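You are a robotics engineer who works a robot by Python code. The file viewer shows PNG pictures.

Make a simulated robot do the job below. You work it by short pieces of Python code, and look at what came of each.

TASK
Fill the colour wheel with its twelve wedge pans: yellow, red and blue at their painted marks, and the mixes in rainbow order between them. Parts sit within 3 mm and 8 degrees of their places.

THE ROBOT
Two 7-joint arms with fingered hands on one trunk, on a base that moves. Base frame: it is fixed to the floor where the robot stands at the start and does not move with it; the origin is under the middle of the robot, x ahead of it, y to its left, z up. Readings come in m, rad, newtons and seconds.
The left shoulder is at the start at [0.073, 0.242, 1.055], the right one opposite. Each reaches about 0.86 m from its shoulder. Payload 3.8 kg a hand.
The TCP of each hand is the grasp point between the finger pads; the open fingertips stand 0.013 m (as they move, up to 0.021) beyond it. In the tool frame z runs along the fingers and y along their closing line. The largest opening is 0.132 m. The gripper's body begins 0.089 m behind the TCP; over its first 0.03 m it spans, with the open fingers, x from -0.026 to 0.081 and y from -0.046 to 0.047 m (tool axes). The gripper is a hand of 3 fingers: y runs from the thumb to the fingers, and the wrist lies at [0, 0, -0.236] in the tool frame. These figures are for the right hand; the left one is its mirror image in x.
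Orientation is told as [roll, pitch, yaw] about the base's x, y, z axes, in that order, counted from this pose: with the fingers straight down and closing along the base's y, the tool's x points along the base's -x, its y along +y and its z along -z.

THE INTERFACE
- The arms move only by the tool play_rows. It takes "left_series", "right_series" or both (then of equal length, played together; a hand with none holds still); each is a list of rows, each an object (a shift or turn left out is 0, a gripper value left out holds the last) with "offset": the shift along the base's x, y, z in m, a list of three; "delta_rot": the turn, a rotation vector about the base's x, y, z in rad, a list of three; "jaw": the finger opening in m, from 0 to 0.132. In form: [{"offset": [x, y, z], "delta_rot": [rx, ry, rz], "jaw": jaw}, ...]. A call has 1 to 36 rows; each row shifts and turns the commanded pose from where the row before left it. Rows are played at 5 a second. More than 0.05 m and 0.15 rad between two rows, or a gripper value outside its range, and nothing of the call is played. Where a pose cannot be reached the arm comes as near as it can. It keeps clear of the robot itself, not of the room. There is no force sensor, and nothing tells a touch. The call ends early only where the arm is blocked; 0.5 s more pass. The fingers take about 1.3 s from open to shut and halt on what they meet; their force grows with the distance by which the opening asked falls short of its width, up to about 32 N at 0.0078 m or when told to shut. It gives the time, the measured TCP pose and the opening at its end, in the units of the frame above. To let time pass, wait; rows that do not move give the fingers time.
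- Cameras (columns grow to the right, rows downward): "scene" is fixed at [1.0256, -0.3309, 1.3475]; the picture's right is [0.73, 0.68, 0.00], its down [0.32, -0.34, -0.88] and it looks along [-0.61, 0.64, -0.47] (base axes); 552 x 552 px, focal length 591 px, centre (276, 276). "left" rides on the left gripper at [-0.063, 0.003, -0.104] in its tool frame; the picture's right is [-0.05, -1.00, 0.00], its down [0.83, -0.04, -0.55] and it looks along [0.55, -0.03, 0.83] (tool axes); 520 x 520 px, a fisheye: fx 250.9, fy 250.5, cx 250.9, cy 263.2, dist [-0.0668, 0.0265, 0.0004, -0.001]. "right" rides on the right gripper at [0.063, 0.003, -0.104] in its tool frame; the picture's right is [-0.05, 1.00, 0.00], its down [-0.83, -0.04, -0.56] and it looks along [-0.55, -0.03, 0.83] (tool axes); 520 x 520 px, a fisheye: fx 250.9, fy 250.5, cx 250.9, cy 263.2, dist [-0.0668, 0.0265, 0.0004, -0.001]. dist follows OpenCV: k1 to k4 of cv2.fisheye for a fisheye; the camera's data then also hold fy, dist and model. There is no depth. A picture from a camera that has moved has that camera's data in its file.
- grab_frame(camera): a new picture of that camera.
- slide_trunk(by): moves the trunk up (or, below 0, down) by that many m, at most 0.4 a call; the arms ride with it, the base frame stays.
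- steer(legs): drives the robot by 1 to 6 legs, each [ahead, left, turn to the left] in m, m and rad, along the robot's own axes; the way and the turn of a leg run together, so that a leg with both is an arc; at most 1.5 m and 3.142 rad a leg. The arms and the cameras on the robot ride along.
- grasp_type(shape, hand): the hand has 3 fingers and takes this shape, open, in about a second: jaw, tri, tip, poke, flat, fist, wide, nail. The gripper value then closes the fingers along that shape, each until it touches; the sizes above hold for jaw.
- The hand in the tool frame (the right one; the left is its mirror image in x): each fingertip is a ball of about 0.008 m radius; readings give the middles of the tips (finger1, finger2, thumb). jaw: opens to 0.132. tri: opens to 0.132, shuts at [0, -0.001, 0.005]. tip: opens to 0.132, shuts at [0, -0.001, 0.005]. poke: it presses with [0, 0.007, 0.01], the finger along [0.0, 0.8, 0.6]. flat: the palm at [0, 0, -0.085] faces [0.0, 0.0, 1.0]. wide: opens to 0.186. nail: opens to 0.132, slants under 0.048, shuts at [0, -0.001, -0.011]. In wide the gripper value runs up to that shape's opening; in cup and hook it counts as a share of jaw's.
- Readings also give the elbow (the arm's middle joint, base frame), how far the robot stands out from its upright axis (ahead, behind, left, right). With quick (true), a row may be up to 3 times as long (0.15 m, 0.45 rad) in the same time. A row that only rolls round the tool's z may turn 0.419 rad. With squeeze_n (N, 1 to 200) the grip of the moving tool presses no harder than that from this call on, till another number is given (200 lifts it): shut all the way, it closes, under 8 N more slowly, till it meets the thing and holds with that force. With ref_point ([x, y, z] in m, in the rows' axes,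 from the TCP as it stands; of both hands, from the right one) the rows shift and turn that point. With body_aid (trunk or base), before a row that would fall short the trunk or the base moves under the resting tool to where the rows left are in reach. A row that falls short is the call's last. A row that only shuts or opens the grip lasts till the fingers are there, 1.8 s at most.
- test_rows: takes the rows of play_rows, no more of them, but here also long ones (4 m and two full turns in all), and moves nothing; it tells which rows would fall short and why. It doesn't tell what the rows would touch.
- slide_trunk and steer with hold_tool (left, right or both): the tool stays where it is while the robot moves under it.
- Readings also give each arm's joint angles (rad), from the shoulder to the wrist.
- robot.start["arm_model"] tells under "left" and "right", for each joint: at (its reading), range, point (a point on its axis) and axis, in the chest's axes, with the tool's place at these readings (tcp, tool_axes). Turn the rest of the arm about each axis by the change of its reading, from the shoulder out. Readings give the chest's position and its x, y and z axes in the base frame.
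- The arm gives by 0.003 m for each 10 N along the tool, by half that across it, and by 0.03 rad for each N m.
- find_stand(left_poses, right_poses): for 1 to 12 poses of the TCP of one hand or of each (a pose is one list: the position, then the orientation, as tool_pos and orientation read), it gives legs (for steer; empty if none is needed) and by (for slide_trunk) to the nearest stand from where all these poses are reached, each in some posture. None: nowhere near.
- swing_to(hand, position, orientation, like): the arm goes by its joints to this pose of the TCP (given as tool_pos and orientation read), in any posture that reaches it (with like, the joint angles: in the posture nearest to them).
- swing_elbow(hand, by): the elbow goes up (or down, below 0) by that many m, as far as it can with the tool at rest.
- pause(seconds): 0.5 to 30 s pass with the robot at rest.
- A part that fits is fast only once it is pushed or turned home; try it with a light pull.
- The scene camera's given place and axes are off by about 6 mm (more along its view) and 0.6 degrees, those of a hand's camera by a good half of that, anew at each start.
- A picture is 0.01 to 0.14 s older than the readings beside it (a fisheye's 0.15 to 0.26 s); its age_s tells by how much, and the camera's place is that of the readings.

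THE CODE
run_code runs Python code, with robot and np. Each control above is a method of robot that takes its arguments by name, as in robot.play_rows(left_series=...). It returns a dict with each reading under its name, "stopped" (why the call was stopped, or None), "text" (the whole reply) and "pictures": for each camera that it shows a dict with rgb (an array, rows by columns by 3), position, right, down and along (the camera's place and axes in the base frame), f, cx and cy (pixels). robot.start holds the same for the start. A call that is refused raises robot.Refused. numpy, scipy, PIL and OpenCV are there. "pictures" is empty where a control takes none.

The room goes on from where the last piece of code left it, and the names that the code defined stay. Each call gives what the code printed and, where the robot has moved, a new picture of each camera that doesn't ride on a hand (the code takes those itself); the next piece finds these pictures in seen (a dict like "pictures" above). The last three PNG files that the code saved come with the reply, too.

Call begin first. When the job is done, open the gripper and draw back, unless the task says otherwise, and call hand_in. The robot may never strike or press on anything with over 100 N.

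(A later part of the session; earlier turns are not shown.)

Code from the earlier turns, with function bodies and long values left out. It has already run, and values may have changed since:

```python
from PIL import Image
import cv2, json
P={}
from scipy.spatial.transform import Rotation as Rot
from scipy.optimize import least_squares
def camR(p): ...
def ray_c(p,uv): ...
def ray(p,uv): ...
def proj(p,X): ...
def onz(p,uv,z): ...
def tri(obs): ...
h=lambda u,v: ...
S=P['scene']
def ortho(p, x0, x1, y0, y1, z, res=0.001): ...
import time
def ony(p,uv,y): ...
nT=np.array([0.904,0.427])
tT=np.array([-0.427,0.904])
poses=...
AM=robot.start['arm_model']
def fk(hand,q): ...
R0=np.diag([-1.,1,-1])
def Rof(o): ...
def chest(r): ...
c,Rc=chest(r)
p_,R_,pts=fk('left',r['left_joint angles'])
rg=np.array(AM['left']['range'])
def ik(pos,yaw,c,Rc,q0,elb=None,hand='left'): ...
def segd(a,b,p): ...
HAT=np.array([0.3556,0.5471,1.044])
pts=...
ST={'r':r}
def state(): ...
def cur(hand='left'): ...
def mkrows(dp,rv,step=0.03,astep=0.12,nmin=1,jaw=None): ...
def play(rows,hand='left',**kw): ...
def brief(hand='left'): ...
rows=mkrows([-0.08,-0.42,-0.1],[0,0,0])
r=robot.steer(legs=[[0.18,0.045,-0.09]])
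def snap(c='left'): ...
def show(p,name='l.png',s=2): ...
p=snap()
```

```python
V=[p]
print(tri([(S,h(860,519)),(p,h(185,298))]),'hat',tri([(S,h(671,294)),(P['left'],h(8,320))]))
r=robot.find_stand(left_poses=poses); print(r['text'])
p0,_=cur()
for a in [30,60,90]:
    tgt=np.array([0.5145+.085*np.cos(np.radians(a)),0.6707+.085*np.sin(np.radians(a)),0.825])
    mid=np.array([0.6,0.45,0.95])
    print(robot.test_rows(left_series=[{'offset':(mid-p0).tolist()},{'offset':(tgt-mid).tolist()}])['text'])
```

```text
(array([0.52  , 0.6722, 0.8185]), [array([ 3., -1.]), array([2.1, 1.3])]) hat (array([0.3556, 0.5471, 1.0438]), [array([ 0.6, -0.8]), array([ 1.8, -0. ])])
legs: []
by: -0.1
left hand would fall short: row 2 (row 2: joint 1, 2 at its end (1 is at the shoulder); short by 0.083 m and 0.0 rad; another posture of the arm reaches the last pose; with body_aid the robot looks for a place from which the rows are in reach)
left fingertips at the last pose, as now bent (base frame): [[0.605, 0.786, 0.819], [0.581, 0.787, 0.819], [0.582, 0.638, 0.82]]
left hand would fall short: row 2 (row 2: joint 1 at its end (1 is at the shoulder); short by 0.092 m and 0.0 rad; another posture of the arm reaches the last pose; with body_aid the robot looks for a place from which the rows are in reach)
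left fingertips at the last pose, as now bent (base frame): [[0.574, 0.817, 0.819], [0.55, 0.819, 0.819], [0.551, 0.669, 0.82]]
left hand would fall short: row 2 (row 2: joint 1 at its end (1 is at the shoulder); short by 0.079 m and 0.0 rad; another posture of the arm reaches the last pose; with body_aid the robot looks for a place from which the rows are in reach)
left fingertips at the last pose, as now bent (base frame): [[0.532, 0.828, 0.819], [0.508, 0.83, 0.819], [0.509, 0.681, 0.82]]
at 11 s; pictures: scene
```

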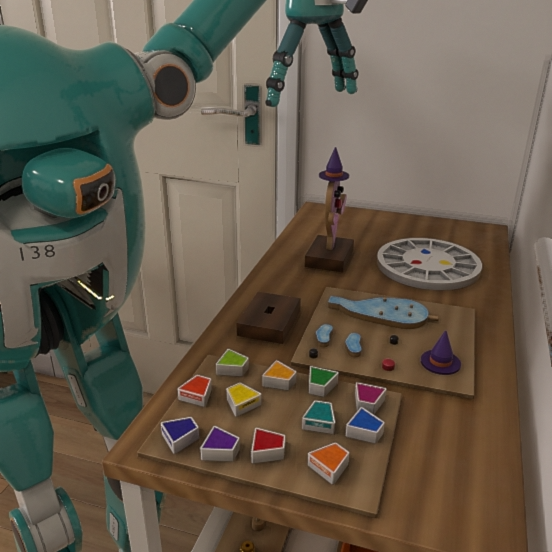

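```python
def chest_at(n,t,hd,up):
    b=n*nT+t*tT; Rz=Rot.from_euler('z',hd,degrees=True).as_matrix()
    f=up/0.1; c=np.array([0.0432+f*(-0.047),0,1.0665+f*0.106]); Rc=Rot.from_euler('y',27.5-16.7*f,degrees=True).as_matrix()
    return np.r_[b,0]+Rz@c,Rz@Rc
def clear(pts):
    H=[HAT,HAT-[0,0,0.03]]
    d=[min(segd(pts[1],pts[3],x),segd(pts[3],pts[5],x)) for x in H]
    d2=min(segd(pts[1],pts[3],HAT-[0,0,.06]),segd(pts[3],pts[5],HAT-[0,0,.06]))-0.03
    return min(d+[d2])
def ik2(hand,pos,c,Rc,q0,elbw=None,yaw=None,wq=0.03):
    def f(q):
        p_,R_,pts=fk(hand,q); Rw=Rc@R_
        e=list((c+Rc@p_-pos)*100)
        if yaw is None: e+=list(Rw[:2,2]*30)+[(Rw[2,2]+1)*30]
        else: e+=list(Rot.from_matrix(Rw@Rof([0,0,yaw]).T).as_rotvec()*30)
        e+=list(wq*(q-q0))
        if elbw is not None: e+=list((c+Rc@pts[3]-elbw)*1.0)
        return e
    lo=rg[:,0]+0.12; hi=rg[:,1]-0.12
    s=least_squares(f,np.clip(q0,lo+1e-3,hi-1e-3),bounds=(lo,hi),max_nfev=60)
    p_,R_,pts=fk(hand,s.x)
    return s.x,np.linalg.norm(c+Rc@p_-pos),c+pts@Rc.T
WC=np.array([0.52,0.672])
tg=[np.r_[WC+.07*np.array([np.cos(a),np.sin(a)]),.83] for a in np.radians([60,140,230,330])]+[np.array(x) for x in [(0.7124,0.0938,.83),(0.546,0,.83),(0.485,.148,.83)]]
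t0=time.time()
for hand,n,t,hd,up,q0 in [('left',.153,-.04,-4,0,[.3,1.6,-.4,1.2,-.9,1.,0]),('left',.153,-.04,-4,0.05,[.3,1.6,-.4,1.2,-.9,1.,0]),('right',.14,.24,65,0,[1.3,1.,-1.,1.3,1.5,-1.2,0]),('right',.14,.30,60,0,[1.3,1.,-1.,1.3,1.5,-1.2,0])]:
    c2,Rc2=chest_at(n,t,hd,up); print(hand,n,t,hd,up)
    for pos in tg:
        sh=c2+Rc2@np.array(AM[hand]['point'][1])
        ew=(sh+pos+[0,0,.236])/2+[0,0,0.4 if hand=='left' else 0.1]
        q,e,pts=ik2(hand,pos,c2,Rc2,np.array(q0),ew)
        print('  ',np.round(pos[:2],2),np.round(q,2),round(e,4),'elb',np.round(pts[3],2),'hat',round(clear(pts),3))
print(time.time()-t0)
```

```text
left 0.153 -0.04 -4 0
   [0.56 0.73] [-1.03  1.89  0.94  0.99 -0.99  1.26 -0.01] 0.0 elb [0.32 0.57 1.14] hat 0.098
   [0.47 0.72] [ 0.08  2.36 -1.02  1.44 -0.01  0.84  0.01] 0.0 elb [0.35 0.5  1.24] hat 0.139
   [0.48 0.62] [-1.03  1.47  1.2   1.79 -1.39  1.3  -0.01] 0.0 elb [0.19 0.58 1.14] hat 0.076
   [0.58 0.64] [-1.03  1.83  1.14  1.38 -1.22  1.26 -0.01] 0.0 elb [0.3  0.57 1.15] hat 0.093
   [0.71 0.09] [ 2.62  0.68 -2.45  1.56 -0.7   0.84  0.  ] 0.0 elb [0.54 0.26 1.25] hat 0.293
   [0.55 0.  ] [ 2.85  0.46 -2.34  1.99 -0.77  0.6  -0.  ] 0.0 elb [0.49 0.18 1.3 ] hat 0.297
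   [0.48 0.15] [ 1.45  0.97 -0.8   2.39 -1.61  1.89 -0.24] 0.0185 elb [0.53 0.42 0.98] hat 0.166
left 0.153 -0.04 -4 0.05
   [0.56 0.73] [ 1.89  1.73 -2.45  0.99 -0.71  1.05  0.  ] 0.0 elb [0.35 0.55 1.2 ] hat 0.138
   [0.47 0.72] [-0.48  2.28 -0.58  1.34 -0.02  0.77  0.01] 0.0 elb [0.35 0.52 1.26] hat 0.148
   [0.48 0.62] [-0.27  2.45 -0.66  1.75 -0.1   0.55  0.01] 0.0 elb [0.36 0.48 1.31] hat 0.127
   [0.58 0.64] [ 2.14  1.81 -2.45  1.37 -1.08  1.01 -0.01] 0.0 elb [0.33 0.56 1.21] hat 0.138
   [0.71 0.09] [ 2.33  0.56 -2.45  1.41 -0.66  0.79  0.04] 0.0001 elb [0.53 0.24 1.26] hat 0.319
   [0.55 0.  ] [ 2.6   0.32 -2.4   1.89 -0.7   0.48  0.  ] 0.0 elb [0.48 0.15 1.32] hat 0.324
   [0.48 0.15] [ 1.44  1.07 -1.19  2.39 -1.77  1.56 -0.13] 0.0014 elb [0.5  0.45 1.08] hat 0.163
right 0.14 0.24 65 0
   [0.56 0.73] [ 2.16  1.07 -1.88  1.17  1.99 -1.27 -0.  ] 0.0001 elb [0.53 0.44 1.14] hat 0.195
   [0.47 0.72] [ 2.25  1.07 -1.93  1.49  1.94 -1.19 -0.  ] 0.0 elb [0.53 0.44 1.17] hat 0.16
   [0.48 0.62] [ 2.5   1.3  -2.26  1.88  1.92 -1.02 -0.  ] 0.0 elb [0.55 0.37 1.21] hat 0.132
   [0.58 0.64] [ 2.37  1.33 -2.21  1.53  2.02 -1.11 -0.  ] 0.0001 elb [0.56 0.36 1.19] hat 0.218
   [0.71 0.09] [ 0.92  2.44 -1.76  1.66  2.74 -0.77 -0.  ] 0.0 elb [0.49 0.11 1.26] hat 0.289
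   [0.55 0.  ] [-0.01  2.45 -1.85  2.11  1.02  0.79  0.  ] 0.0 elb [0.52 0.22 1.26] hat 0.307
   [0.48 0.15] [ 0.57  2.45 -1.67  2.39  2.74 -0.1  -0.02] 0.0913 elb [0.5  0.16 1.27] hat 0.296
right 0.14 0.3 60 0
   [0.56 0.73] [ 2.2   1.08 -1.95  1.24  2.01 -1.24 -0.  ] 0.0 elb [0.52 0.45 1.15] hat 0.187
   [0.47 0.72] [ 2.18  1.13 -1.81  1.58  1.85 -1.25 -0.  ] 0.0001 elb [0.52 0.44 1.15] hat 0.157
   [0.48 0.62] [ 2.51  1.34 -2.27  1.93  1.89 -1.03 -0.  ] 0.0 elb [0.53 0.36 1.21] hat 0.132
   [0.58 0.64] [ 2.38  1.34 -2.21  1.56  2.01 -1.11 -0.  ] 0.0001 elb [0.54 0.37 1.19] hat 0.214
   [0.71 0.09] [ 0.93  2.34 -1.73  1.46  2.74 -0.87 -0.  ] 0.0 elb [0.47 0.13 1.24] hat 0.268
   [0.55 0.  ] [ 1.01  2.45 -2.11  1.74  2.74 -0.67 -0.5 ] 0.0506 elb [0.44 0.11 1.25] hat 0.267
   [0.48 0.15] [ 0.57  2.45 -1.65  2.32  2.74 -0.13  1.26] 0.0863 elb [0.46 0.17 1.27] hat 0.275
5.440998077392578
at 11 s; pictures: none, as the robot has not moved
```

```python
_A={hd:(np.array(AM[hd]['point']),np.array(AM[hd]['axis'])/np.linalg.norm(AM[hd]['axis'],axis=1,keepdims=True),np.array(AM[hd]['at']),np.array(AM[hd]['tcp']),np.array(AM[hd]['tool_axes']).T) for hd in AM}
_K={hd:[np.array([[0,-a[2],a[1]],[a[2],0,-a[0]],[-a[1],a[0],0]]) for a in _A[hd][1]] for hd in AM}
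I3=np.eye(3)
def fk(hand,q):
    P_,A_,at,tcp,T=_A[hand]; R=I3; t=np.zeros(3); pts=np.zeros((7,3))
    for i in range(7):
        p0=P_[i]; pts[i]=R@p0+t; K=_K[hand][i]; d=q[i]-at[i]
        Ri=I3+np.sin(d)*K+(1-np.cos(d))*(K@K)
        t=t+R@(p0-Ri@p0); R=R@Ri
    return R@tcp+t,R@T,pts
from scipy.optimize import minimize
def best(pos,c,Rc,q0,marg=0.15):
    def cons(q):
        p_,R_,pts=fk('left',np.r_[q,0]); Rw=Rc@R_
        return np.r_[(c+Rc@p_-pos)*3,Rw[:2,2]]
    def obj(q):
        p_,R_,pts=fk('left',np.r_[q,0]); return -clear(c+pts@Rc.T)*3+0.002*np.sum((q-q0)**2)
    s=minimize(obj,q0,method='SLSQP',constraints={'type':'eq','fun':cons},bounds=list(zip(rg[:6,0]+marg,rg[:6,1]-marg)),options={'maxiter':60})
    p_,R_,pts=fk('left',np.r_[s.x,0])
    return s.x,np.linalg.norm(cons(s.x)),clear(c+pts@Rc.T)
t0=time.time()
qB=np.array([1.9,1.4,-2.3,1.3,-.8,.9]); qA=np.array([-.3,2.2,-.6,1.3,-.2,.8])
for up in [0,0.05,0.1]:
  for hd,t in [(-4,-.04),(-4,0.02),(10,-0.02),(10,0.05),(25,0.05),(-20,0)]:
    c2,Rc2=chest_at(.153,t,hd,up); o=[]
    for q0 in [qB,qA]:
        o.append([(round(cl,3) if e<1e-3 else 'x') for q,e,cl in [best(pos,c2,Rc2,q0) for pos in (tg if q0 is qB else tg[:4])]])
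    print(up,hd,t,[[x if x=='x' else float(x) for x in y] for y in o])
print(time.time()-t0)
```

```text
0 -4 -0.04 [[0.151, 0.14, 0.069, 0.168, 0.292, 'x', 'x'], [0.151, 0.14, 0.111, 0.168]]
0 -4 0.02 [[0.123, 0.15, 0.114, 0.163, 0.254, 'x', 'x'], [0.148, 0.151, 0.114, 0.163]]
0 10 -0.02 [[0.118, 0.134, 0.087, 0.12, 0.283, 'x', 'x'], [0.098, 0.134, 0.106, 0.117]]
0 10 0.05 [[0.144, 0.162, 0.107, 0.141, 0.244, 'x', 'x'], [0.135, 0.159, 0.103, 0.141]]
0 25 0.05 [[0.123, 0.159, 0.109, 0.123, 'x', 'x', 'x'], ['x', 0.157, 0.109, 0.123]]
0 -20 0 [[0.197, 'x', 'x', 0.195, 0.283, 'x', 'x'], [0.197, 0.161, 'x', 0.195]]
0.05 -4 -0.04 [[0.137, 0.148, 0.126, 0.138, 0.318, 'x', 'x'], ['x', 0.148, 0.126, 0.176]]
0.05 -4 0.02 [[0.157, 0.16, 0.126, 0.15, 0.284, 0.292, 'x'], [0.164, 0.162, 0.126, 0.172]]
0.05 10 -0.02 [[0.127, 0.146, 0.105, 0.142, 0.312, 'x', 'x'], ['x', 0.14, 0.112, 'x']]
0.05 10 0.05 [[0.16, 0.168, 0.117, 0.155, 'x', 'x', 'x'], ['x', 0.161, 0.117, 'x']]
0.05 25 0.05 [[0.097, 0.157, 0.113, 0.123, 'x', 'x', 'x'], ['x', 'x', 'x', 'x']]
0.05 -20 0 [[0.194, 0.163, 0.132, 0.212, 0.302, 0.306, 'x'], [0.194, 0.165, 0.132, 0.212]]
0.1 -4 -0.04 [[0.15, 0.152, 0.113, 0.166, 0.345, 0.358, 'x'], ['x', 'x', 0.129, 'x']]
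0.1 -4 0.02 [[0.173, 0.168, 0.12, 0.173, 0.311, 0.329, 'x'], ['x', 'x', 0.13, 'x']]
0.1 10 -0.02 [[0.109, 0.151, 0.115, 0.151, 0.336, 0.372, 'x'], ['x', 'x', 'x', 'x']]
0.1 10 0.05 [[0.152, 0.171, 0.123, 0.159, 'x', 0.345, 'x'], ['x', 'x', 'x', 'x']]
0.1 25 0.05 [['x', 0.152, 0.115, 0.101, 'x', 'x', 'x'], ['x', 'x', 'x', 'x']]
0.1 -20 0 [[0.184, 0.171, 0.132, 0.211, 0.326, 0.331, 'x'], [0.184, 0.171, 0.132, 0.211]]
44.701980113983154
at 11 s; pictures: none, as the robot has not moved
```

```python
r=robot.steer(legs=[[-0.036,0.048,0.0],[0,0,-0.1]]); ST['r']=r; print(r['text'])
c2,Rc2=chest(r)
for pos in tg:
    sh=c2+Rc2@np.array(AM['left']['point'][1])
    q,e,pts=ik2('left',pos,c2,Rc2,np.r_[qB,0],(sh+pos+[0,0,.236])/2+[0,0,.4],wq=0.05)
    print('  ',np.round(pos[:2],2),np.round(q,2),round(e,4),'elb',np.round(pts[3],2),'hat',round(clear(pts),3))
```

```text
time_s: 13.1
left_tool_pos: [0.4687, 0.3532, 1.1877]
left_orientation: [-0.001, -0.002, -0.174]
left_grip_width: 0.1316
left_shape: jaw
left_fingertips: [[-0.0124, 0.0739, 0.0047], [0.0123, 0.0738, 0.0047], [0.0005, -0.0745, 0.0038]]
left_joint angles: [0.326, 2.227, 0.356, 2.011, -0.775, 1.669, -0.913]
left_elbow: [0.2568, 0.5573, 1.3731]
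right_tool_pos: [0.2731, -0.3615, 1.0661]
right_orientation: [-0.002, -0.001, -0.178]
right_grip_width: 0.1322
right_shape: jaw
right_fingertips: [[0.0122, 0.0733, 0.0051], [-0.0114, 0.0744, 0.0054], [-0.0004, -0.0746, 0.004]]
right_joint angles: [1.456, 2.328, -1.112, 2.395, 2.065, -1.475, -1.121]
right_elbow: [-0.0224, -0.4165, 1.3139]
trunk travel left (down, up): [-0.468, 0.014]
robot x, y, heading: [0.1255, 0.0853, -0.175]
stands out: [0.38, 0.28, 0.572, 0.595]
chest position: [0.12, 0.085, 1.172]
chest axes: [[0.9674, -0.1711, -0.1868], [0.1741, 0.9847, -0.0003], [0.184, -0.0323, 0.9824]]
   [0.56 0.73] [ 1.61  1.65 -2.45  1.09 -0.62  0.87  0.  ] 0.0 elb [0.36 0.59 1.24] hat 0.178
   [0.47 0.72] [ 1.23  1.97 -1.95  1.49 -0.99  0.79  0.  ] 0.0 elb [0.26 0.62 1.26] hat 0.168
   [0.48 0.62] [ 0.45  2.01 -1.09  1.83 -1.21  0.72  0.  ] 0.0 elb [0.27 0.61 1.28] hat 0.123
   [0.58 0.64] [ 1.8   1.66 -2.45  1.39 -0.95  0.81 -0.  ] 0.0 elb [0.36 0.59 1.26] hat 0.175
   [0.71 0.09] [ 1.99  0.4  -2.45  1.05 -0.55  0.86  0.01] 0.0 elb [0.51 0.23 1.24] hat 0.312
   [0.55 0.  ] [ 2.27  0.19 -2.45  1.57 -0.57  0.53 -0.  ] 0.0001 elb [0.46 0.15 1.31] hat 0.324
   [0.48 0.15] [ 2.23  0.61 -2.45  2.14 -1.54  0.45 -0.  ] 0.0 elb [0.49 0.28 1.33] hat 0.318
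at 13 s; pictures: scene
```

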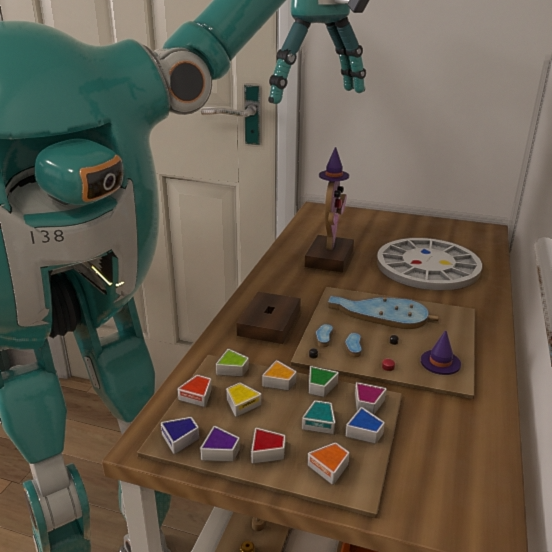

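```python
def qnow(): return np.array(ST['r']['left_joint angles'])
def armpts(q=None):
    c,Rc=chest(ST['r']); p_,R_,pts=fk('left',qnow() if q is None else q); return c+Rc@p_,Rc@R_,c+pts@Rc.T
def planq(pos,yaw,q0,lift=0.25):
    c,Rc=chest(ST['r']); sh=c+Rc@np.array(AM['left']['point'][1]); pos=np.array(pos)
    return ik2('left',pos,c,Rc,np.array(q0,float),(sh+pos+[0,0,.236])/2+[0,0,lift],yaw=yaw,wq=0.05)
def pathcheck(q1,q0=None):
    q0=qnow() if q0 is None else q0
    o=[]
    for s in np.linspace(0,1,11):
        p_,R_,pts=armpts(q0+(q1-q0)*s)
        o.append(np.r_[p_,np.degrees(np.arccos(-R_[2,2])),clear(pts),min(segd(pts[5],p_,HAT),segd(pts[5],p_,HAT-[0,0,.1]),segd(pts[5],p_,HAT-[0,0,.2]))])
    return np.array(o)
pos=[0.60,0.11,0.98]
q,e,pts=planq(pos,0,[1.9,0.6,-1.9,1.5,-1.3,1.0,0]); print(q,e,pts[3]); print(pathcheck(q))
```

```text
[ 2.4801  0.659  -2.4456  1.7295 -0.6268  0.8091 -0.6345] 7.912915666326263e-06 [0.4487 0.2865 1.4044]
code13:13: RuntimeWarning: invalid value encountered in arccos
  o.append(np.r_[p_,np.degrees(np.arccos(-R_[2,2])),clear(pts),min(segd(pts[5],p_,HAT),segd(pts[5],p_,HAT-[0,0,.1]),segd(pts[5],p_,HAT-[0,0,.2]))])
[[ 0.4703  0.3563  1.1873     nan  0.2819  0.2648]
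 [ 0.4914  0.3568  1.167  13.7794  0.2593  0.2642]
 [ 0.514   0.336   1.1426 26.2743  0.2293  0.2817]
 [ 0.5336  0.2945  1.1183 36.3739  0.197   0.3107]
 [ 0.5446  0.2373  1.0958 43.2288  0.1744  0.3443]
 [ 0.5437  0.1741  1.0737 46.1986  0.1761  0.384 ]
 [ 0.5329  0.1169  1.0486 44.9274  0.2039  0.4264]
 [ 0.5211  0.0772  1.0186 39.3736  0.2445  0.4643]
 [ 0.5216  0.0626  0.9877 29.7608  0.2839  0.4909]
 [ 0.5469  0.0751  0.9683 16.4784  0.313   0.5022]
 [ 0.6     0.11    0.98       nan  0.3267  0.5008]]
at 13 s; pictures: none, as the robot has not moved
```

```python
q,e,pts=planq(pos,0,[1.9,0.6,-1.9,1.5,-1.3,1.0,0],lift=0.02); print(q,e,pts[3])
r=robot.swing_to(hand='left',position=pos,orientation=[0,0,0],like=q.tolist()); ST['r']=r; print(r['text'])
p=snap(); show(p); V.append(p)
```

```text
[ 2.1761  0.8754 -1.9677  1.7417 -1.0984  1.1055 -0.3267] 1.4554301497319574e-05 [0.4879 0.3591 1.3378]
time_s: 18.6
left_tool_pos: [0.6003, 0.1091, 0.9783]
left_orientation: [0.0, 0.004, -0.003]
left_grip_width: 0.1316
left_shape: jaw
left_fingertips: [[-0.0124, 0.0739, 0.0047], [0.0123, 0.0738, 0.0047], [0.0005, -0.0745, 0.0038]]
left_joint angles: [2.128, 0.894, -1.906, 1.74, -1.14, 1.147, -0.314]
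left_elbow: [0.49, 0.3652, 1.3269]
right_tool_pos: [0.2732, -0.3618, 1.0659]
right_orientation: [-0.002, -0.001, -0.178]
right_grip_width: 0.1322
right_shape: jaw
right_fingertips: [[0.0122, 0.0733, 0.0051], [-0.0114, 0.0744, 0.0054], [-0.0004, -0.0746, 0.004]]
right_joint angles: [1.454, 2.327, -1.112, 2.395, 2.063, -1.473, -1.119]
right_elbow: [-0.0182, -0.4182, 1.316]
trunk travel left (down, up): [-0.468, 0.014]
robot x, y, heading: [0.1255, 0.0853, -0.175]
stands out: [0.551, 0.28, 0.416, 0.595]
chest position: [0.1199, 0.0847, 1.1723]
chest axes: [[0.9676, -0.1714, -0.1856], [0.1744, 0.9847, -0.0001], [0.1828, -0.0323, 0.9826]]
at 19 s; pictures: scene, l.png
```

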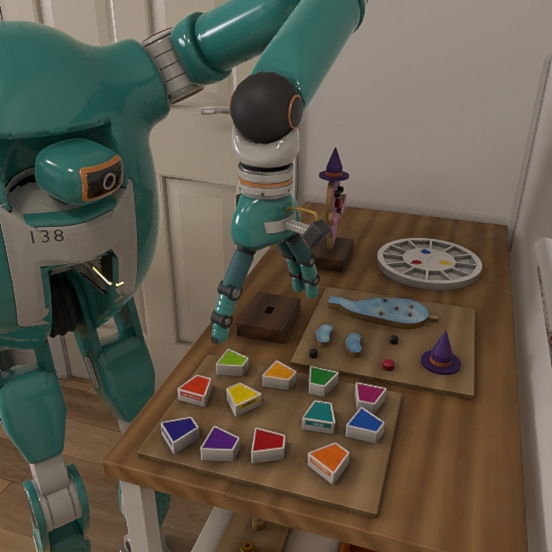

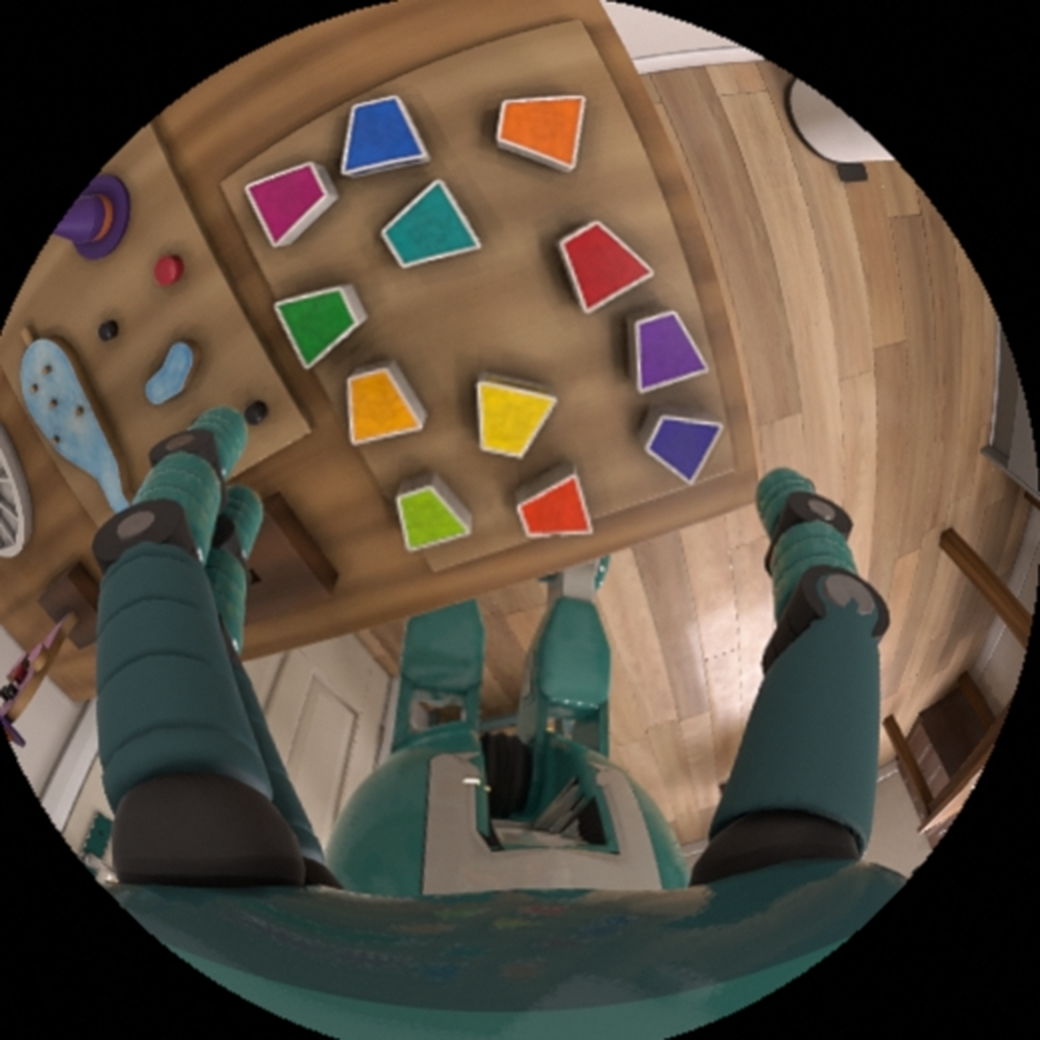

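```python
CMD={'p':np.array(pos,float),'yaw':0.0}
def goto(pos=None,yaw=None,step=0.03,astep=0.14,nmin=1,jaw=None,test=True,**kw):
    pos=CMD['p'].copy() if pos is None else np.array(pos,float); yaw=CMD['yaw'] if yaw is None else yaw
    dp=pos-CMD['p']; dy=yaw-CMD['yaw']
    if np.linalg.norm(dp)<1e-9 and abs(dy)>0.3: astep=0.3
    rows=mkrows(dp,[0,0,dy],step,astep,nmin,jaw)
    if test:
        tx=robot.test_rows(left_series=rows if len(rows)<=36 else [{'offset':dp.tolist(),'delta_rot':[0,0,dy]}])['text']
        if 'every row is in reach' not in tx: raise RuntimeError(tx)
    r=play(rows,**kw)
    if r['stopped']: raise RuntimeError(r['text'])
    CMD['p']=pos; CMD['yaw']=yaw
    return r
def snap(c='left',wait=True):
    if wait: ST['r']=robot.pause(seconds=0.5)
    r=robot.grab_frame(camera=c); p=dict(r['pictures'][c]); p['r']=ST['r']; p['cmd']=(CMD['p'].copy(),CMD['yaw']); return p
VP=[snap()]
for pos,yaw in [([0.60,0.11,0.90],0),([0.54,0.07,0.90],0),([0.60,0.11,0.90],1.2),([0.62,0.13,0.92],2.4),([0.60,0.08,0.95],1.0),([0.60,0.11,0.90],-1.2),([0.62,0.11,0.90],-2.4),([0.66,0.14,0.90],-1.0)]:
    goto(pos,yaw); p=snap(); VP.append(p); brief()
def sheet(ims,cols,name):
    rows=[np.hstack(ims[i:i+cols]+[np.zeros_like(ims[0])]*(cols-len(ims[i:i+cols]))) for i in range(0,len(ims),cols)]
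    Image.fromarray(np.vstack(rows)).save(name)
sheet([p['rgb'] for p in VP],3,'s.png')
```

```text
t 20.6 pos [0.6012, 0.1101, 0.9016] ori [0.0, 0.004, -0.003] w 0.1316 q [2.019, 0.819, -1.979, 1.73, -1.244, 1.0, -0.267] elb [0.5094, 0.3493, 1.2903] chest [0.119, 0.0832, 1.1714]
t 22.2 pos [0.5407, 0.0711, 0.8996] ori [0.0, 0.004, -0.003] w 0.1316 q [2.075, 0.723, -1.981, 1.864, -1.286, 0.942, -0.033] elb [0.5028, 0.316, 1.3039] chest [0.1186, 0.0834, 1.1731]
t 24.9 pos [0.6002, 0.109, 0.8996] ori [0.004, 0.002, 1.201] w 0.1316 q [2.098, 0.764, -2.112, 1.716, -1.138, 0.902, 0.885] elb [0.5036, 0.3309, 1.3121] chest [0.1182, 0.0836, 1.1736]
t 27.7 pos [0.6201, 0.1312, 0.9198] ori [0.003, 0.001, 2.4] w 0.1316 q [2.215, 0.782, -2.244, 1.693, -0.981, 0.864, 1.93] elb [0.4948, 0.3305, 1.3386] chest [0.12, 0.084, 1.1717]
t 30.5 pos [0.6003, 0.0794, 0.9512] ori [0.002, -0.004, 1.002] w 0.1316 q [2.122, 0.775, -1.95, 1.679, -1.131, 1.077, 0.723] elb [0.4993, 0.329, 1.3164] chest [0.12, 0.0839, 1.1717]
t 34.7 pos [0.5991, 0.1098, 0.8992] ori [0.001, -0.001, -1.198] w 0.1316 q [1.869, 0.859, -1.782, 1.735, -1.382, 1.134, -1.412] elb [0.5131, 0.3691, 1.2577] chest [0.1182, 0.0834, 1.174]
t 37.4 pos [0.6187, 0.1096, 0.8987] ori [0.003, -0.005, -2.399] w 0.1316 q [1.82, 0.852, -1.707, 1.655, -1.393, 1.194, -2.672] elb [0.5177, 0.3696, 1.2418] chest [0.1194, 0.0842, 1.1731]
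t 40.3 pos [0.6597, 0.1405, 0.8995] ori [0.0, 0.0, -1.003] w 0.1316 q [1.85, 0.869, -1.803, 1.525, -1.304, 1.154, -1.456] elb [0.515, 0.3724, 1.2477] chest [0.1187, 0.0835, 1.1725]
at 40 s; pictures: scene, s.png
```

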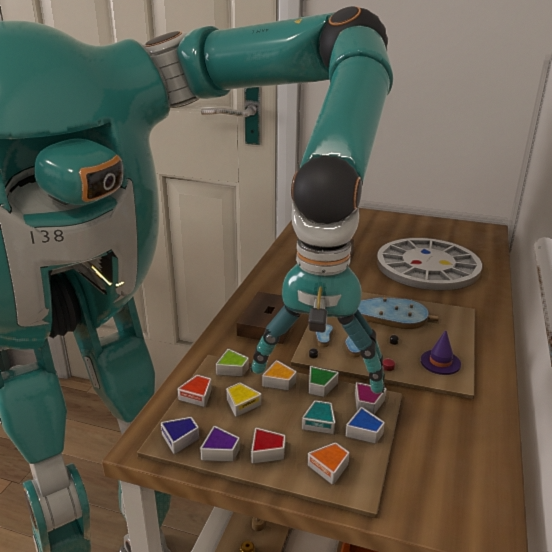

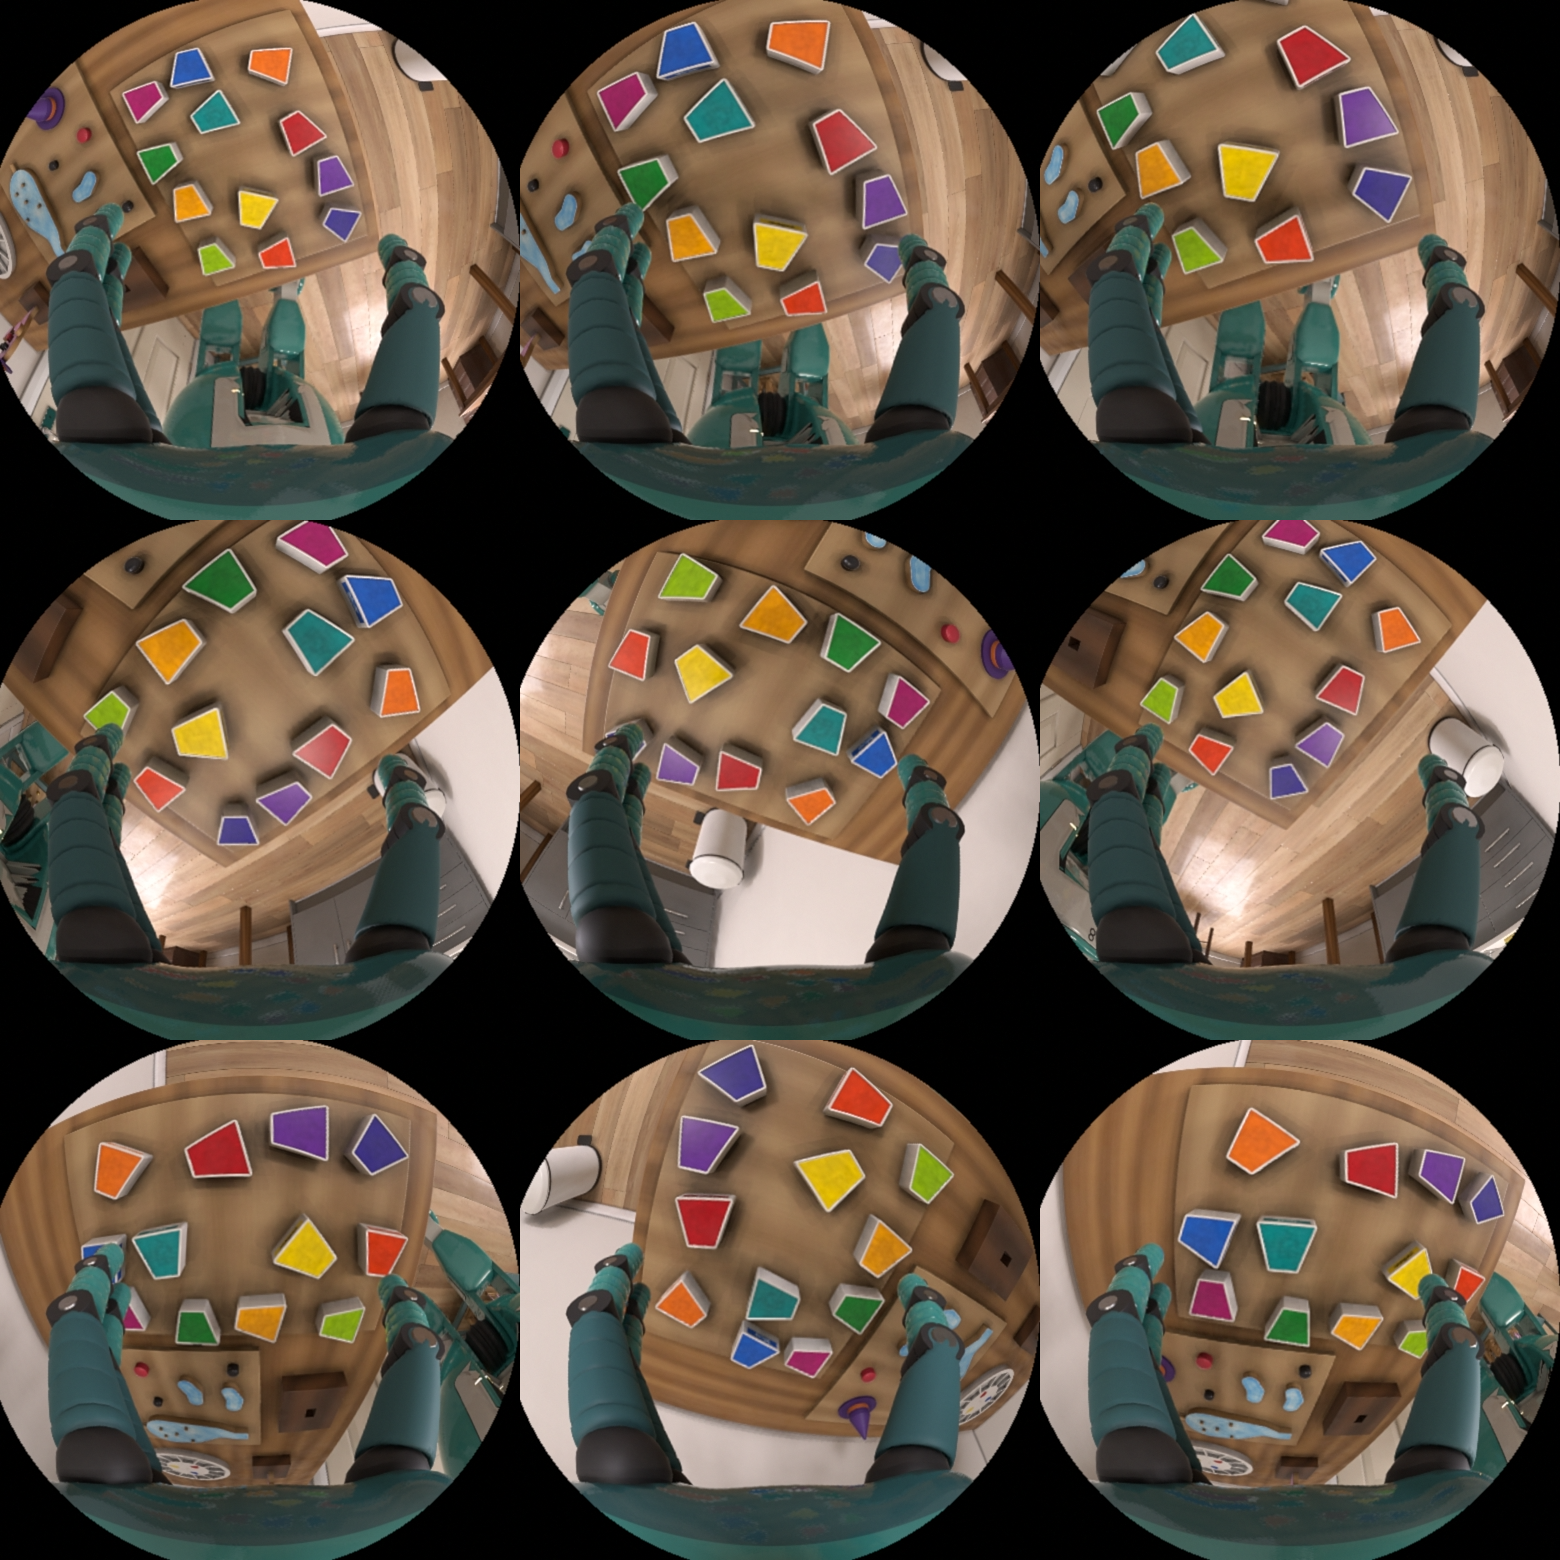

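```python
from scipy.ndimage import map_coordinates, gaussian_filter1d
def toolpose(p,w=0.5):
    r=p['r']; pm=np.array(r['left_tool_pos']); om=np.array(r['left_orientation'])
    return pm,Rof(om)
# nominal mount from the pictures
Ms=[]
for p in VP:
    t,R=toolpose(p); Ms.append((R.T@(p['position']-t),R.T@camR(p)))
print(np.array([m[0] for m in Ms]))
MT=np.mean([m[0] for m in Ms],0); MR=Rot.from_matrix([m[1] for m in Ms]).mean().as_matrix(); print(MT,MR)
HE=np.zeros(6)
def mkcam(p,t,R,he=None):
    he=HE if he is None else he
    Rw=R@MR@Rot.from_rotvec(he[3:6]).as_matrix()
    c={k:p[k] for k in ['rgb','f','fy','cx','cy','dist','model']}
    c.update(position=t+R@(MT+he[:3]),right=Rw[:,0],down=Rw[:,1],along=Rw[:,2]); return c
def prior(p):
    pm,Rm=toolpose(p); pc,yc=p['cmd']
    return (pm+pc)/2,Rm
def cam(p,he=None,d=None):
    t,R=prior(p)
    if d is not None: t=t+d[:3]; R=Rot.from_rotvec(d[3:]).as_matrix()@R
    return mkcam(p,t,R,he)
def sample(c,W):
    uv=proj(c,W); sh=uv.shape[:-1]; uv=uv.reshape(-1,2).astype(np.float32)
    im=c['rgb'].astype(np.float32)
    return np.stack([map_coordinates(im[...,k],[uv[:,1],uv[:,0]],order=1,mode='constant') for k in range(3)],-1).reshape(sh+(3,))
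ims=[ortho(cam(p),0.44,0.78,-0.06,0.28,0.83,0.0007) for p in VP]
sheet(ims,3,'s.png')
Image.fromarray(VP[2]['rgb'][0:280,60:400]).resize((1360,1120),Image.BICUBIC).save('z.png')
```

```text
[[-0.0628  0.0038 -0.1044]
 [-0.0629  0.0038 -0.1025]
 [-0.0625  0.0025 -0.1028]
 [-0.062   0.0026 -0.1031]
 [-0.062   0.0051 -0.1042]
 [-0.0632  0.0025 -0.1018]
 [-0.0629  0.005  -0.1035]
 [-0.0629  0.0042 -0.1046]
 [-0.0634  0.0045 -0.1035]]
[-0.0627  0.0038 -0.1034] [[-0.0512  0.8308  0.5542]
 [-0.9987 -0.0425 -0.0286]
 [-0.0003 -0.5549  0.8319]]
at 40 s; pictures: s.png, z.png
```

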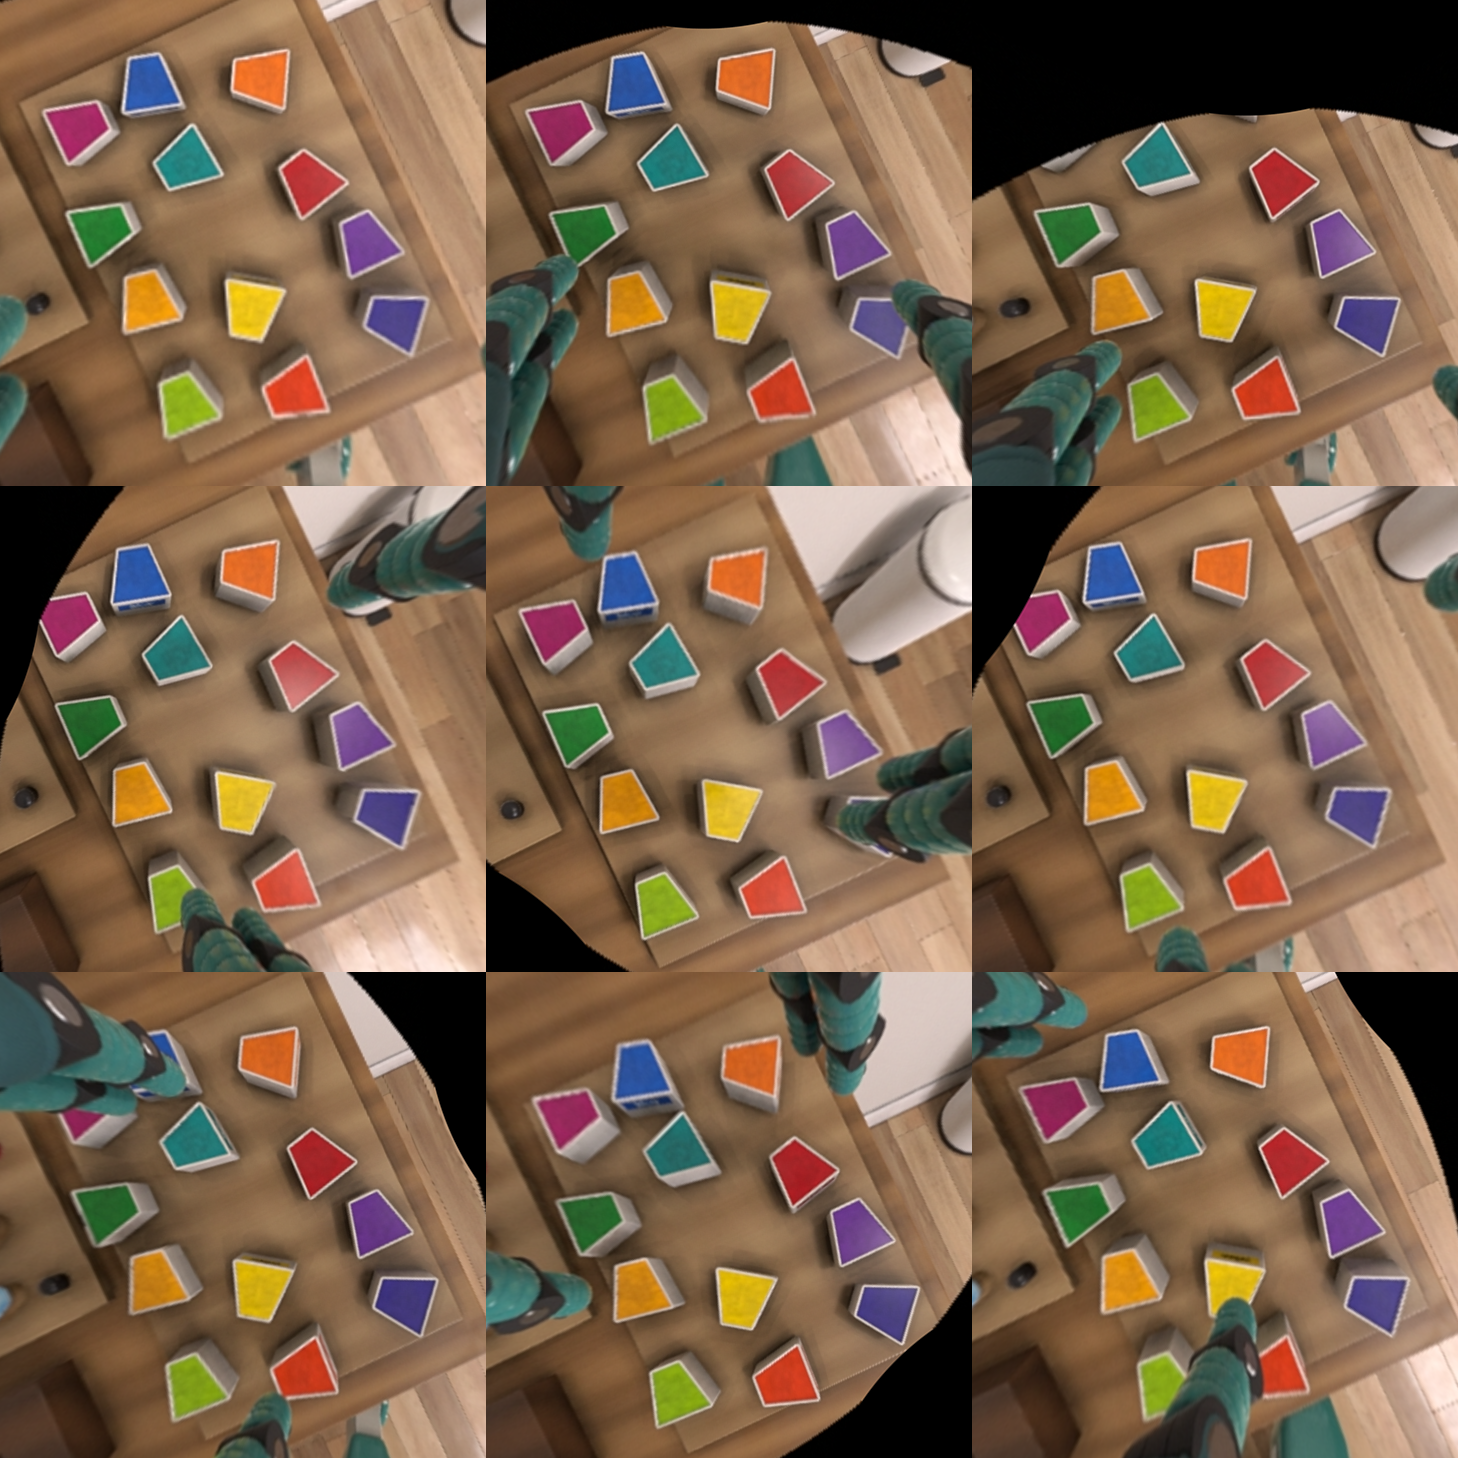

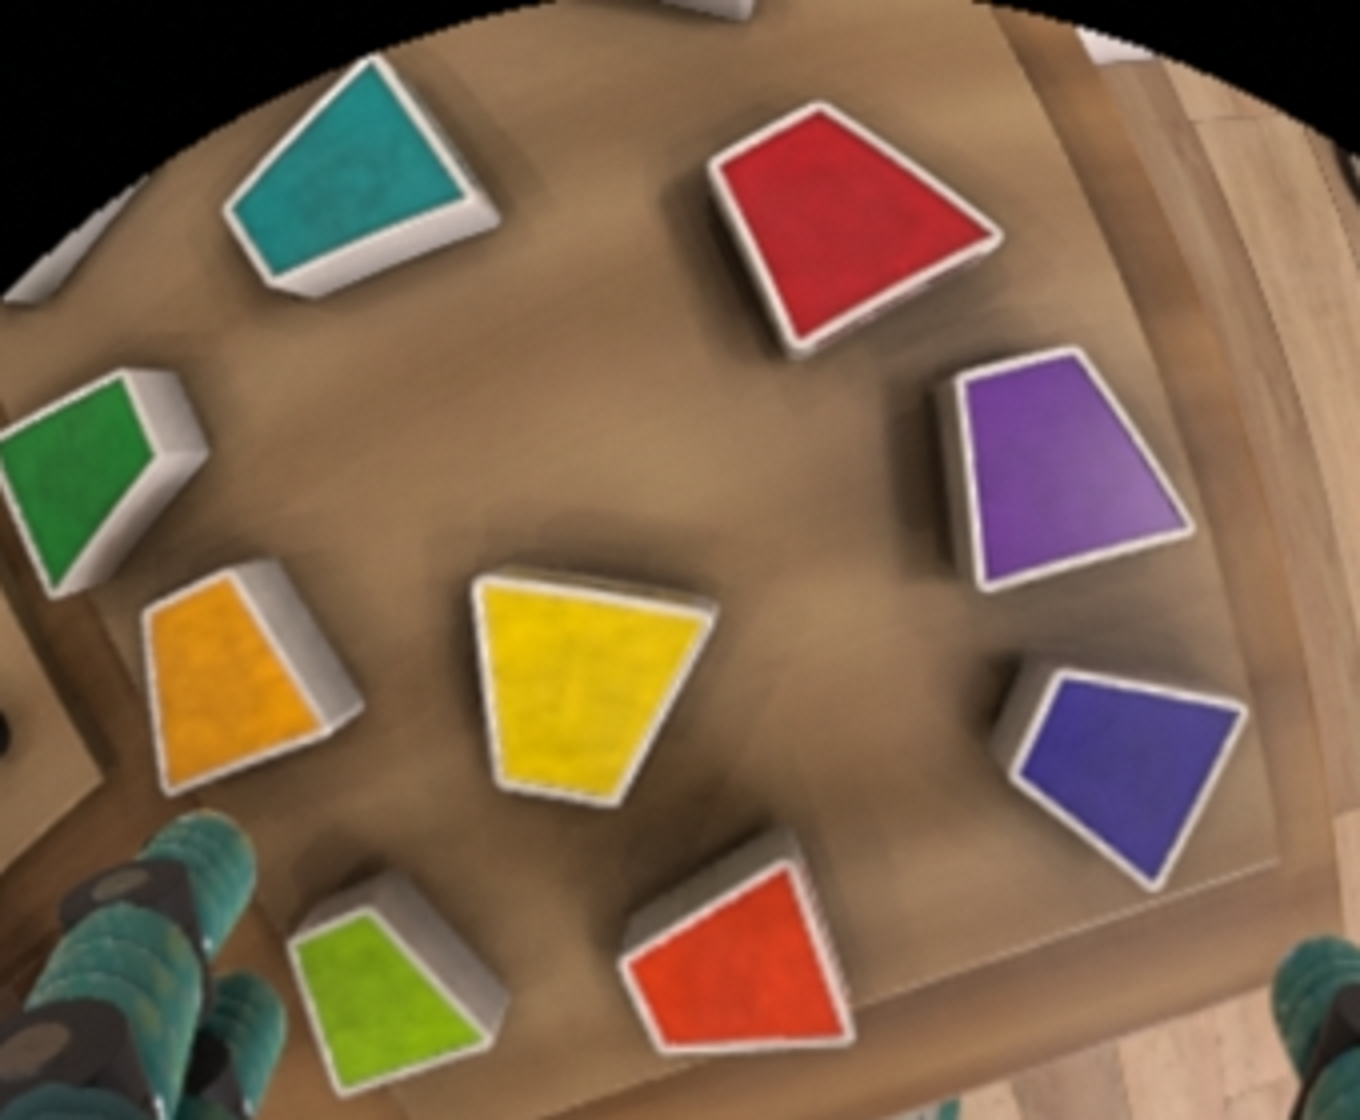

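```python
def trap(L,w0,ta=np.tan(np.radians(15))):
    return np.array([[-L/2,-(w0-L/2*ta)],[L/2,-(w0+L/2*ta)],[L/2,w0+L/2*ta],[-L/2,w0-L/2*ta]])
def rot2(a): return np.array([[np.cos(a),-np.sin(a)],[np.sin(a),np.cos(a)]])
def place2(T,pose): return T@rot2(pose[2]).T+np.array(pose[:2])
SH={'L':0.037,'w0':0.014,'ta':np.tan(np.radians(15)),'z':0.83}
def shape(off=0): 
    return trap(SH['L']+2*off,SH['w0']+off/np.cos(np.radians(15)),SH['ta'])
def coarse(c,xy,z,res=0.0005,half=0.04):
    g=np.arange(-half,half,res); X,Y=np.meshgrid(g+xy[0],g+xy[1],indexing='ij')
    im=sample(c,np.stack([X,Y,np.full_like(X,z)],-1))
    n=len(g); col=np.median(im[n//2-8:n//2+8,n//2-8:n//2+8].reshape(-1,3),0)
    ch=lambda a:a-a.mean(-1,keepdims=True)
    cc=ch(col); ic=ch(im); pr=(ic@cc)/(cc@cc); cs=(ic@cc)/np.linalg.norm(cc)/(np.linalg.norm(ic,axis=-1)+1e-6)
    m=((pr>0.55)&(cs>0.95)).astype(np.uint8)
    m=cv2.morphologyEx(m,cv2.MORPH_OPEN,np.ones((3,3)))
    k,lab=cv2.connectedComponents(m); l=lab[n//2,n//2]
    if l==0: return None
    m=lab==l; area=m.sum()*res**2; cen=np.array([X[m].mean(),Y[m].mean()])
    T=shape(); cu=SH['L']**2*SH['ta']/(12*SH['w0'])
    bestv=(-1,None)
    for a in np.radians(np.arange(-180,180,3)):
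        ctr=cen-cu*np.array([np.cos(a),np.sin(a)])
        u=(X-ctr[0])*np.cos(a)+(Y-ctr[1])*np.sin(a); v=-(X-ctr[0])*np.sin(a)+(Y-ctr[1])*np.cos(a)
        t=(abs(u)<SH['L']/2)&(abs(v)<SH['w0']+u*SH['ta'])
        iou=(t&m).sum()/(t|m).sum()
        if iou>bestv[0]: bestv=(iou,np.r_[ctr,a])
    return bestv[1],bestv[0],area,col
def edges(c,pose,z,rng=0.0025,ns=12,tof=None):
    # paint-to-rim edge points: pixels and edge numbers
    Q=place2(shape(),pose); out=[]
    s=np.arange(-rng-0.001,rng+0.001,0.0001)
    for e in range(4):
        a,b=Q[e],Q[(e+1)%4]; d=(b-a)/np.linalg.norm(b-a); nrm=np.array([d[1],-d[0]])
        n=ns if e!=3 else max(4,ns//2)
        pts=a+(b-a)*np.linspace(0.15,0.85,n)[:,None]
        W=pts[:,None,:]+s[None,:,None]*nrm; W3=np.concatenate([W,np.full(W.shape[:2]+(1,),z)],-1)
        if tof is not None: W3=tof(W3)
        I=sample(c,W3); mn=I.min(-1)
        g=gaussian_filter1d(mn,3,axis=1,order=1)
        for i in range(n):
            j=10+np.argmax(g[i,10:-10])
            if j<=10 or j>=len(s)-11 or g[i,j]<2.5: continue
            ins=I[i,max(0,j-15)]
            if ins.max()-ins.min()<35: continue
            dj=0.5*(g[i,j-1]-g[i,j+1])/(g[i,j-1]-2*g[i,j]+g[i,j+1])
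            w=np.r_[pts[i]+nrm*(s[j]+dj*0.0001),z]
            if tof is not None: w=tof(w)
            out.append(np.r_[proj(c,w),e])
    return np.array(out).reshape(-1,3)
def edist(XY,e,pose,T):
    Q=place2(T,pose); a=Q[e]; b=Q[(e+1)%4]; d=b-a; d=d/np.linalg.norm(d,axis=1,keepdims=True)
    return (XY[:,0]-a[:,0])*d[:,1]-(XY[:,1]-a[:,1])*d[:,0]
def fitpan(c,pose,z,it=2,rng=0.0025):
    pose=np.array(pose,float)
    for k in range(it):
        E=edges(c,pose,z,rng if k==0 else 0.0015)
        if len(E)<12: return None,E,9
        XY=onz(c,E[:,:2],z)[:,:2]; e=E[:,2].astype(int)
        s=least_squares(lambda x:edist(XY,e,x,shape())*1000,pose,loss='soft_l1',f_scale=0.3,x_scale=[.001,.001,.05]); pose=s.x
    return pose,E,np.sqrt(np.mean(s.fun**2))
o2w=lambda u,v:np.array([0.78-v*0.0007,0.28-u*0.0007])
init={'b':(150,83),'o':(262,80),'rv':(76,130),'bg':(188,160),'r':(312,185),'g':(98,232),'v':(368,245),'yo':(148,302),'y':(254,310),'bv':(397,322),'yg':(187,405),'ro':(296,392)}
PAN={}
for n,uv in init.items():
    po,iou,ar,col=coarse(cam(VP[0]),o2w(*uv),0.83); PAN[n]=po; print(n,po,round(iou,2),round(ar*1e6),col)
OBS=[]
for i,p in enumerate(VP):
    c=cam(p); l=[]
    for n in PAN:
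        o=coarse(c,PAN[n][:2],0.83)
        if o is None or o[1]<0.85: continue
        po,E,rms=fitpan(c,o[0],0.83)
        if po is None or len(E)<32: continue
        OBS.append((i,n,E)); l.append((n,round(rms,2)))
    print(i,len(l),np.round([x[1] for x in l],2))
```

```text
b [ 0.723   0.1765 -2.9845] 0.92 981 [ 48.4121  88.     166.9621]
o [ 0.726   0.0988 -1.6232] 0.92 1049 [238.1554 113.5433  43.1782]
rv [0.6917 0.224  1.9897] 0.93 1027 [163.0676  42.8714  98.4912]
bg [ 0.6661  0.1514 -1.0472] 0.93 970 [ 38.0759 131.0973 127.0992]
r [ 0.6546  0.0649 -2.4609] 0.92 1062 [185.8598  57.581   58.3556]
g [0.6201 0.2078 1.9897] 0.92 979 [ 39.     122.      47.8714]
v [ 0.6119  0.0247 -2.7227] 0.92 986 [118.3469  69.9242 149.0394]
yo [ 0.5708  0.1775 -2.8798] 0.92 1030 [227.1864 146.042   16.6032]
y [ 0.5622  0.1049 -0.2094] 0.92 1039 [236.9575 197.0241  25.3403]
bv [ 0.5569  0.0052 -1.8326] 0.91 957 [ 80.4754  70.0444 137.4522]
yg [ 0.4987  0.1515 -2.7751] 0.92 1010 [143.6261 176.3097  27.051 ]
ro [ 0.5055  0.0756 -1.2043] 0.92 1057 [219.5146  66.9315  37.7724]
0 12 [0.4  0.53 0.35 0.33 0.31 0.32 0.33 0.25 0.21 0.31 0.26 0.37]
1 11 [0.76 0.81 0.77 0.76 0.78 0.82 0.76 0.7  0.64 0.55 0.59]
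code17:14: RuntimeWarning: invalid value encountered in divide
  cc=ch(col); ic=ch(im); pr=(ic@cc)/(cc@cc); cs=(ic@cc)/np.linalg.norm(cc)/(np.linalg.norm(ic,axis=-1)+1e-6)
2 9 [0.69 0.81 0.76 0.87 0.73 0.71 0.8  0.62 0.72]
3 11 [0.56 0.68 0.76 0.77 0.7  0.81 0.36 0.77 0.77 0.72 0.6 ]
4 11 [0.37 0.4  0.37 0.44 0.54 0.57 0.67 0.64 0.62 0.81 0.7 ]
5 11 [0.53 0.59 0.7  0.63 0.73 0.4  0.57 0.36 0.45 0.39 0.2 ]
6 10 [0.72 0.73 0.81 0.6  0.83 0.61 0.67 0.78 0.57 0.69]
7 12 [0.2  0.37 0.26 0.43 0.53 0.31 0.82 0.33 0.73 0.83 0.62 0.78]
8 9 [0.74 0.8  0.56 0.75 0.77 0.51 0.8  0.41 0.68]
at 40 s; pictures: none, as the robot has not moved
```

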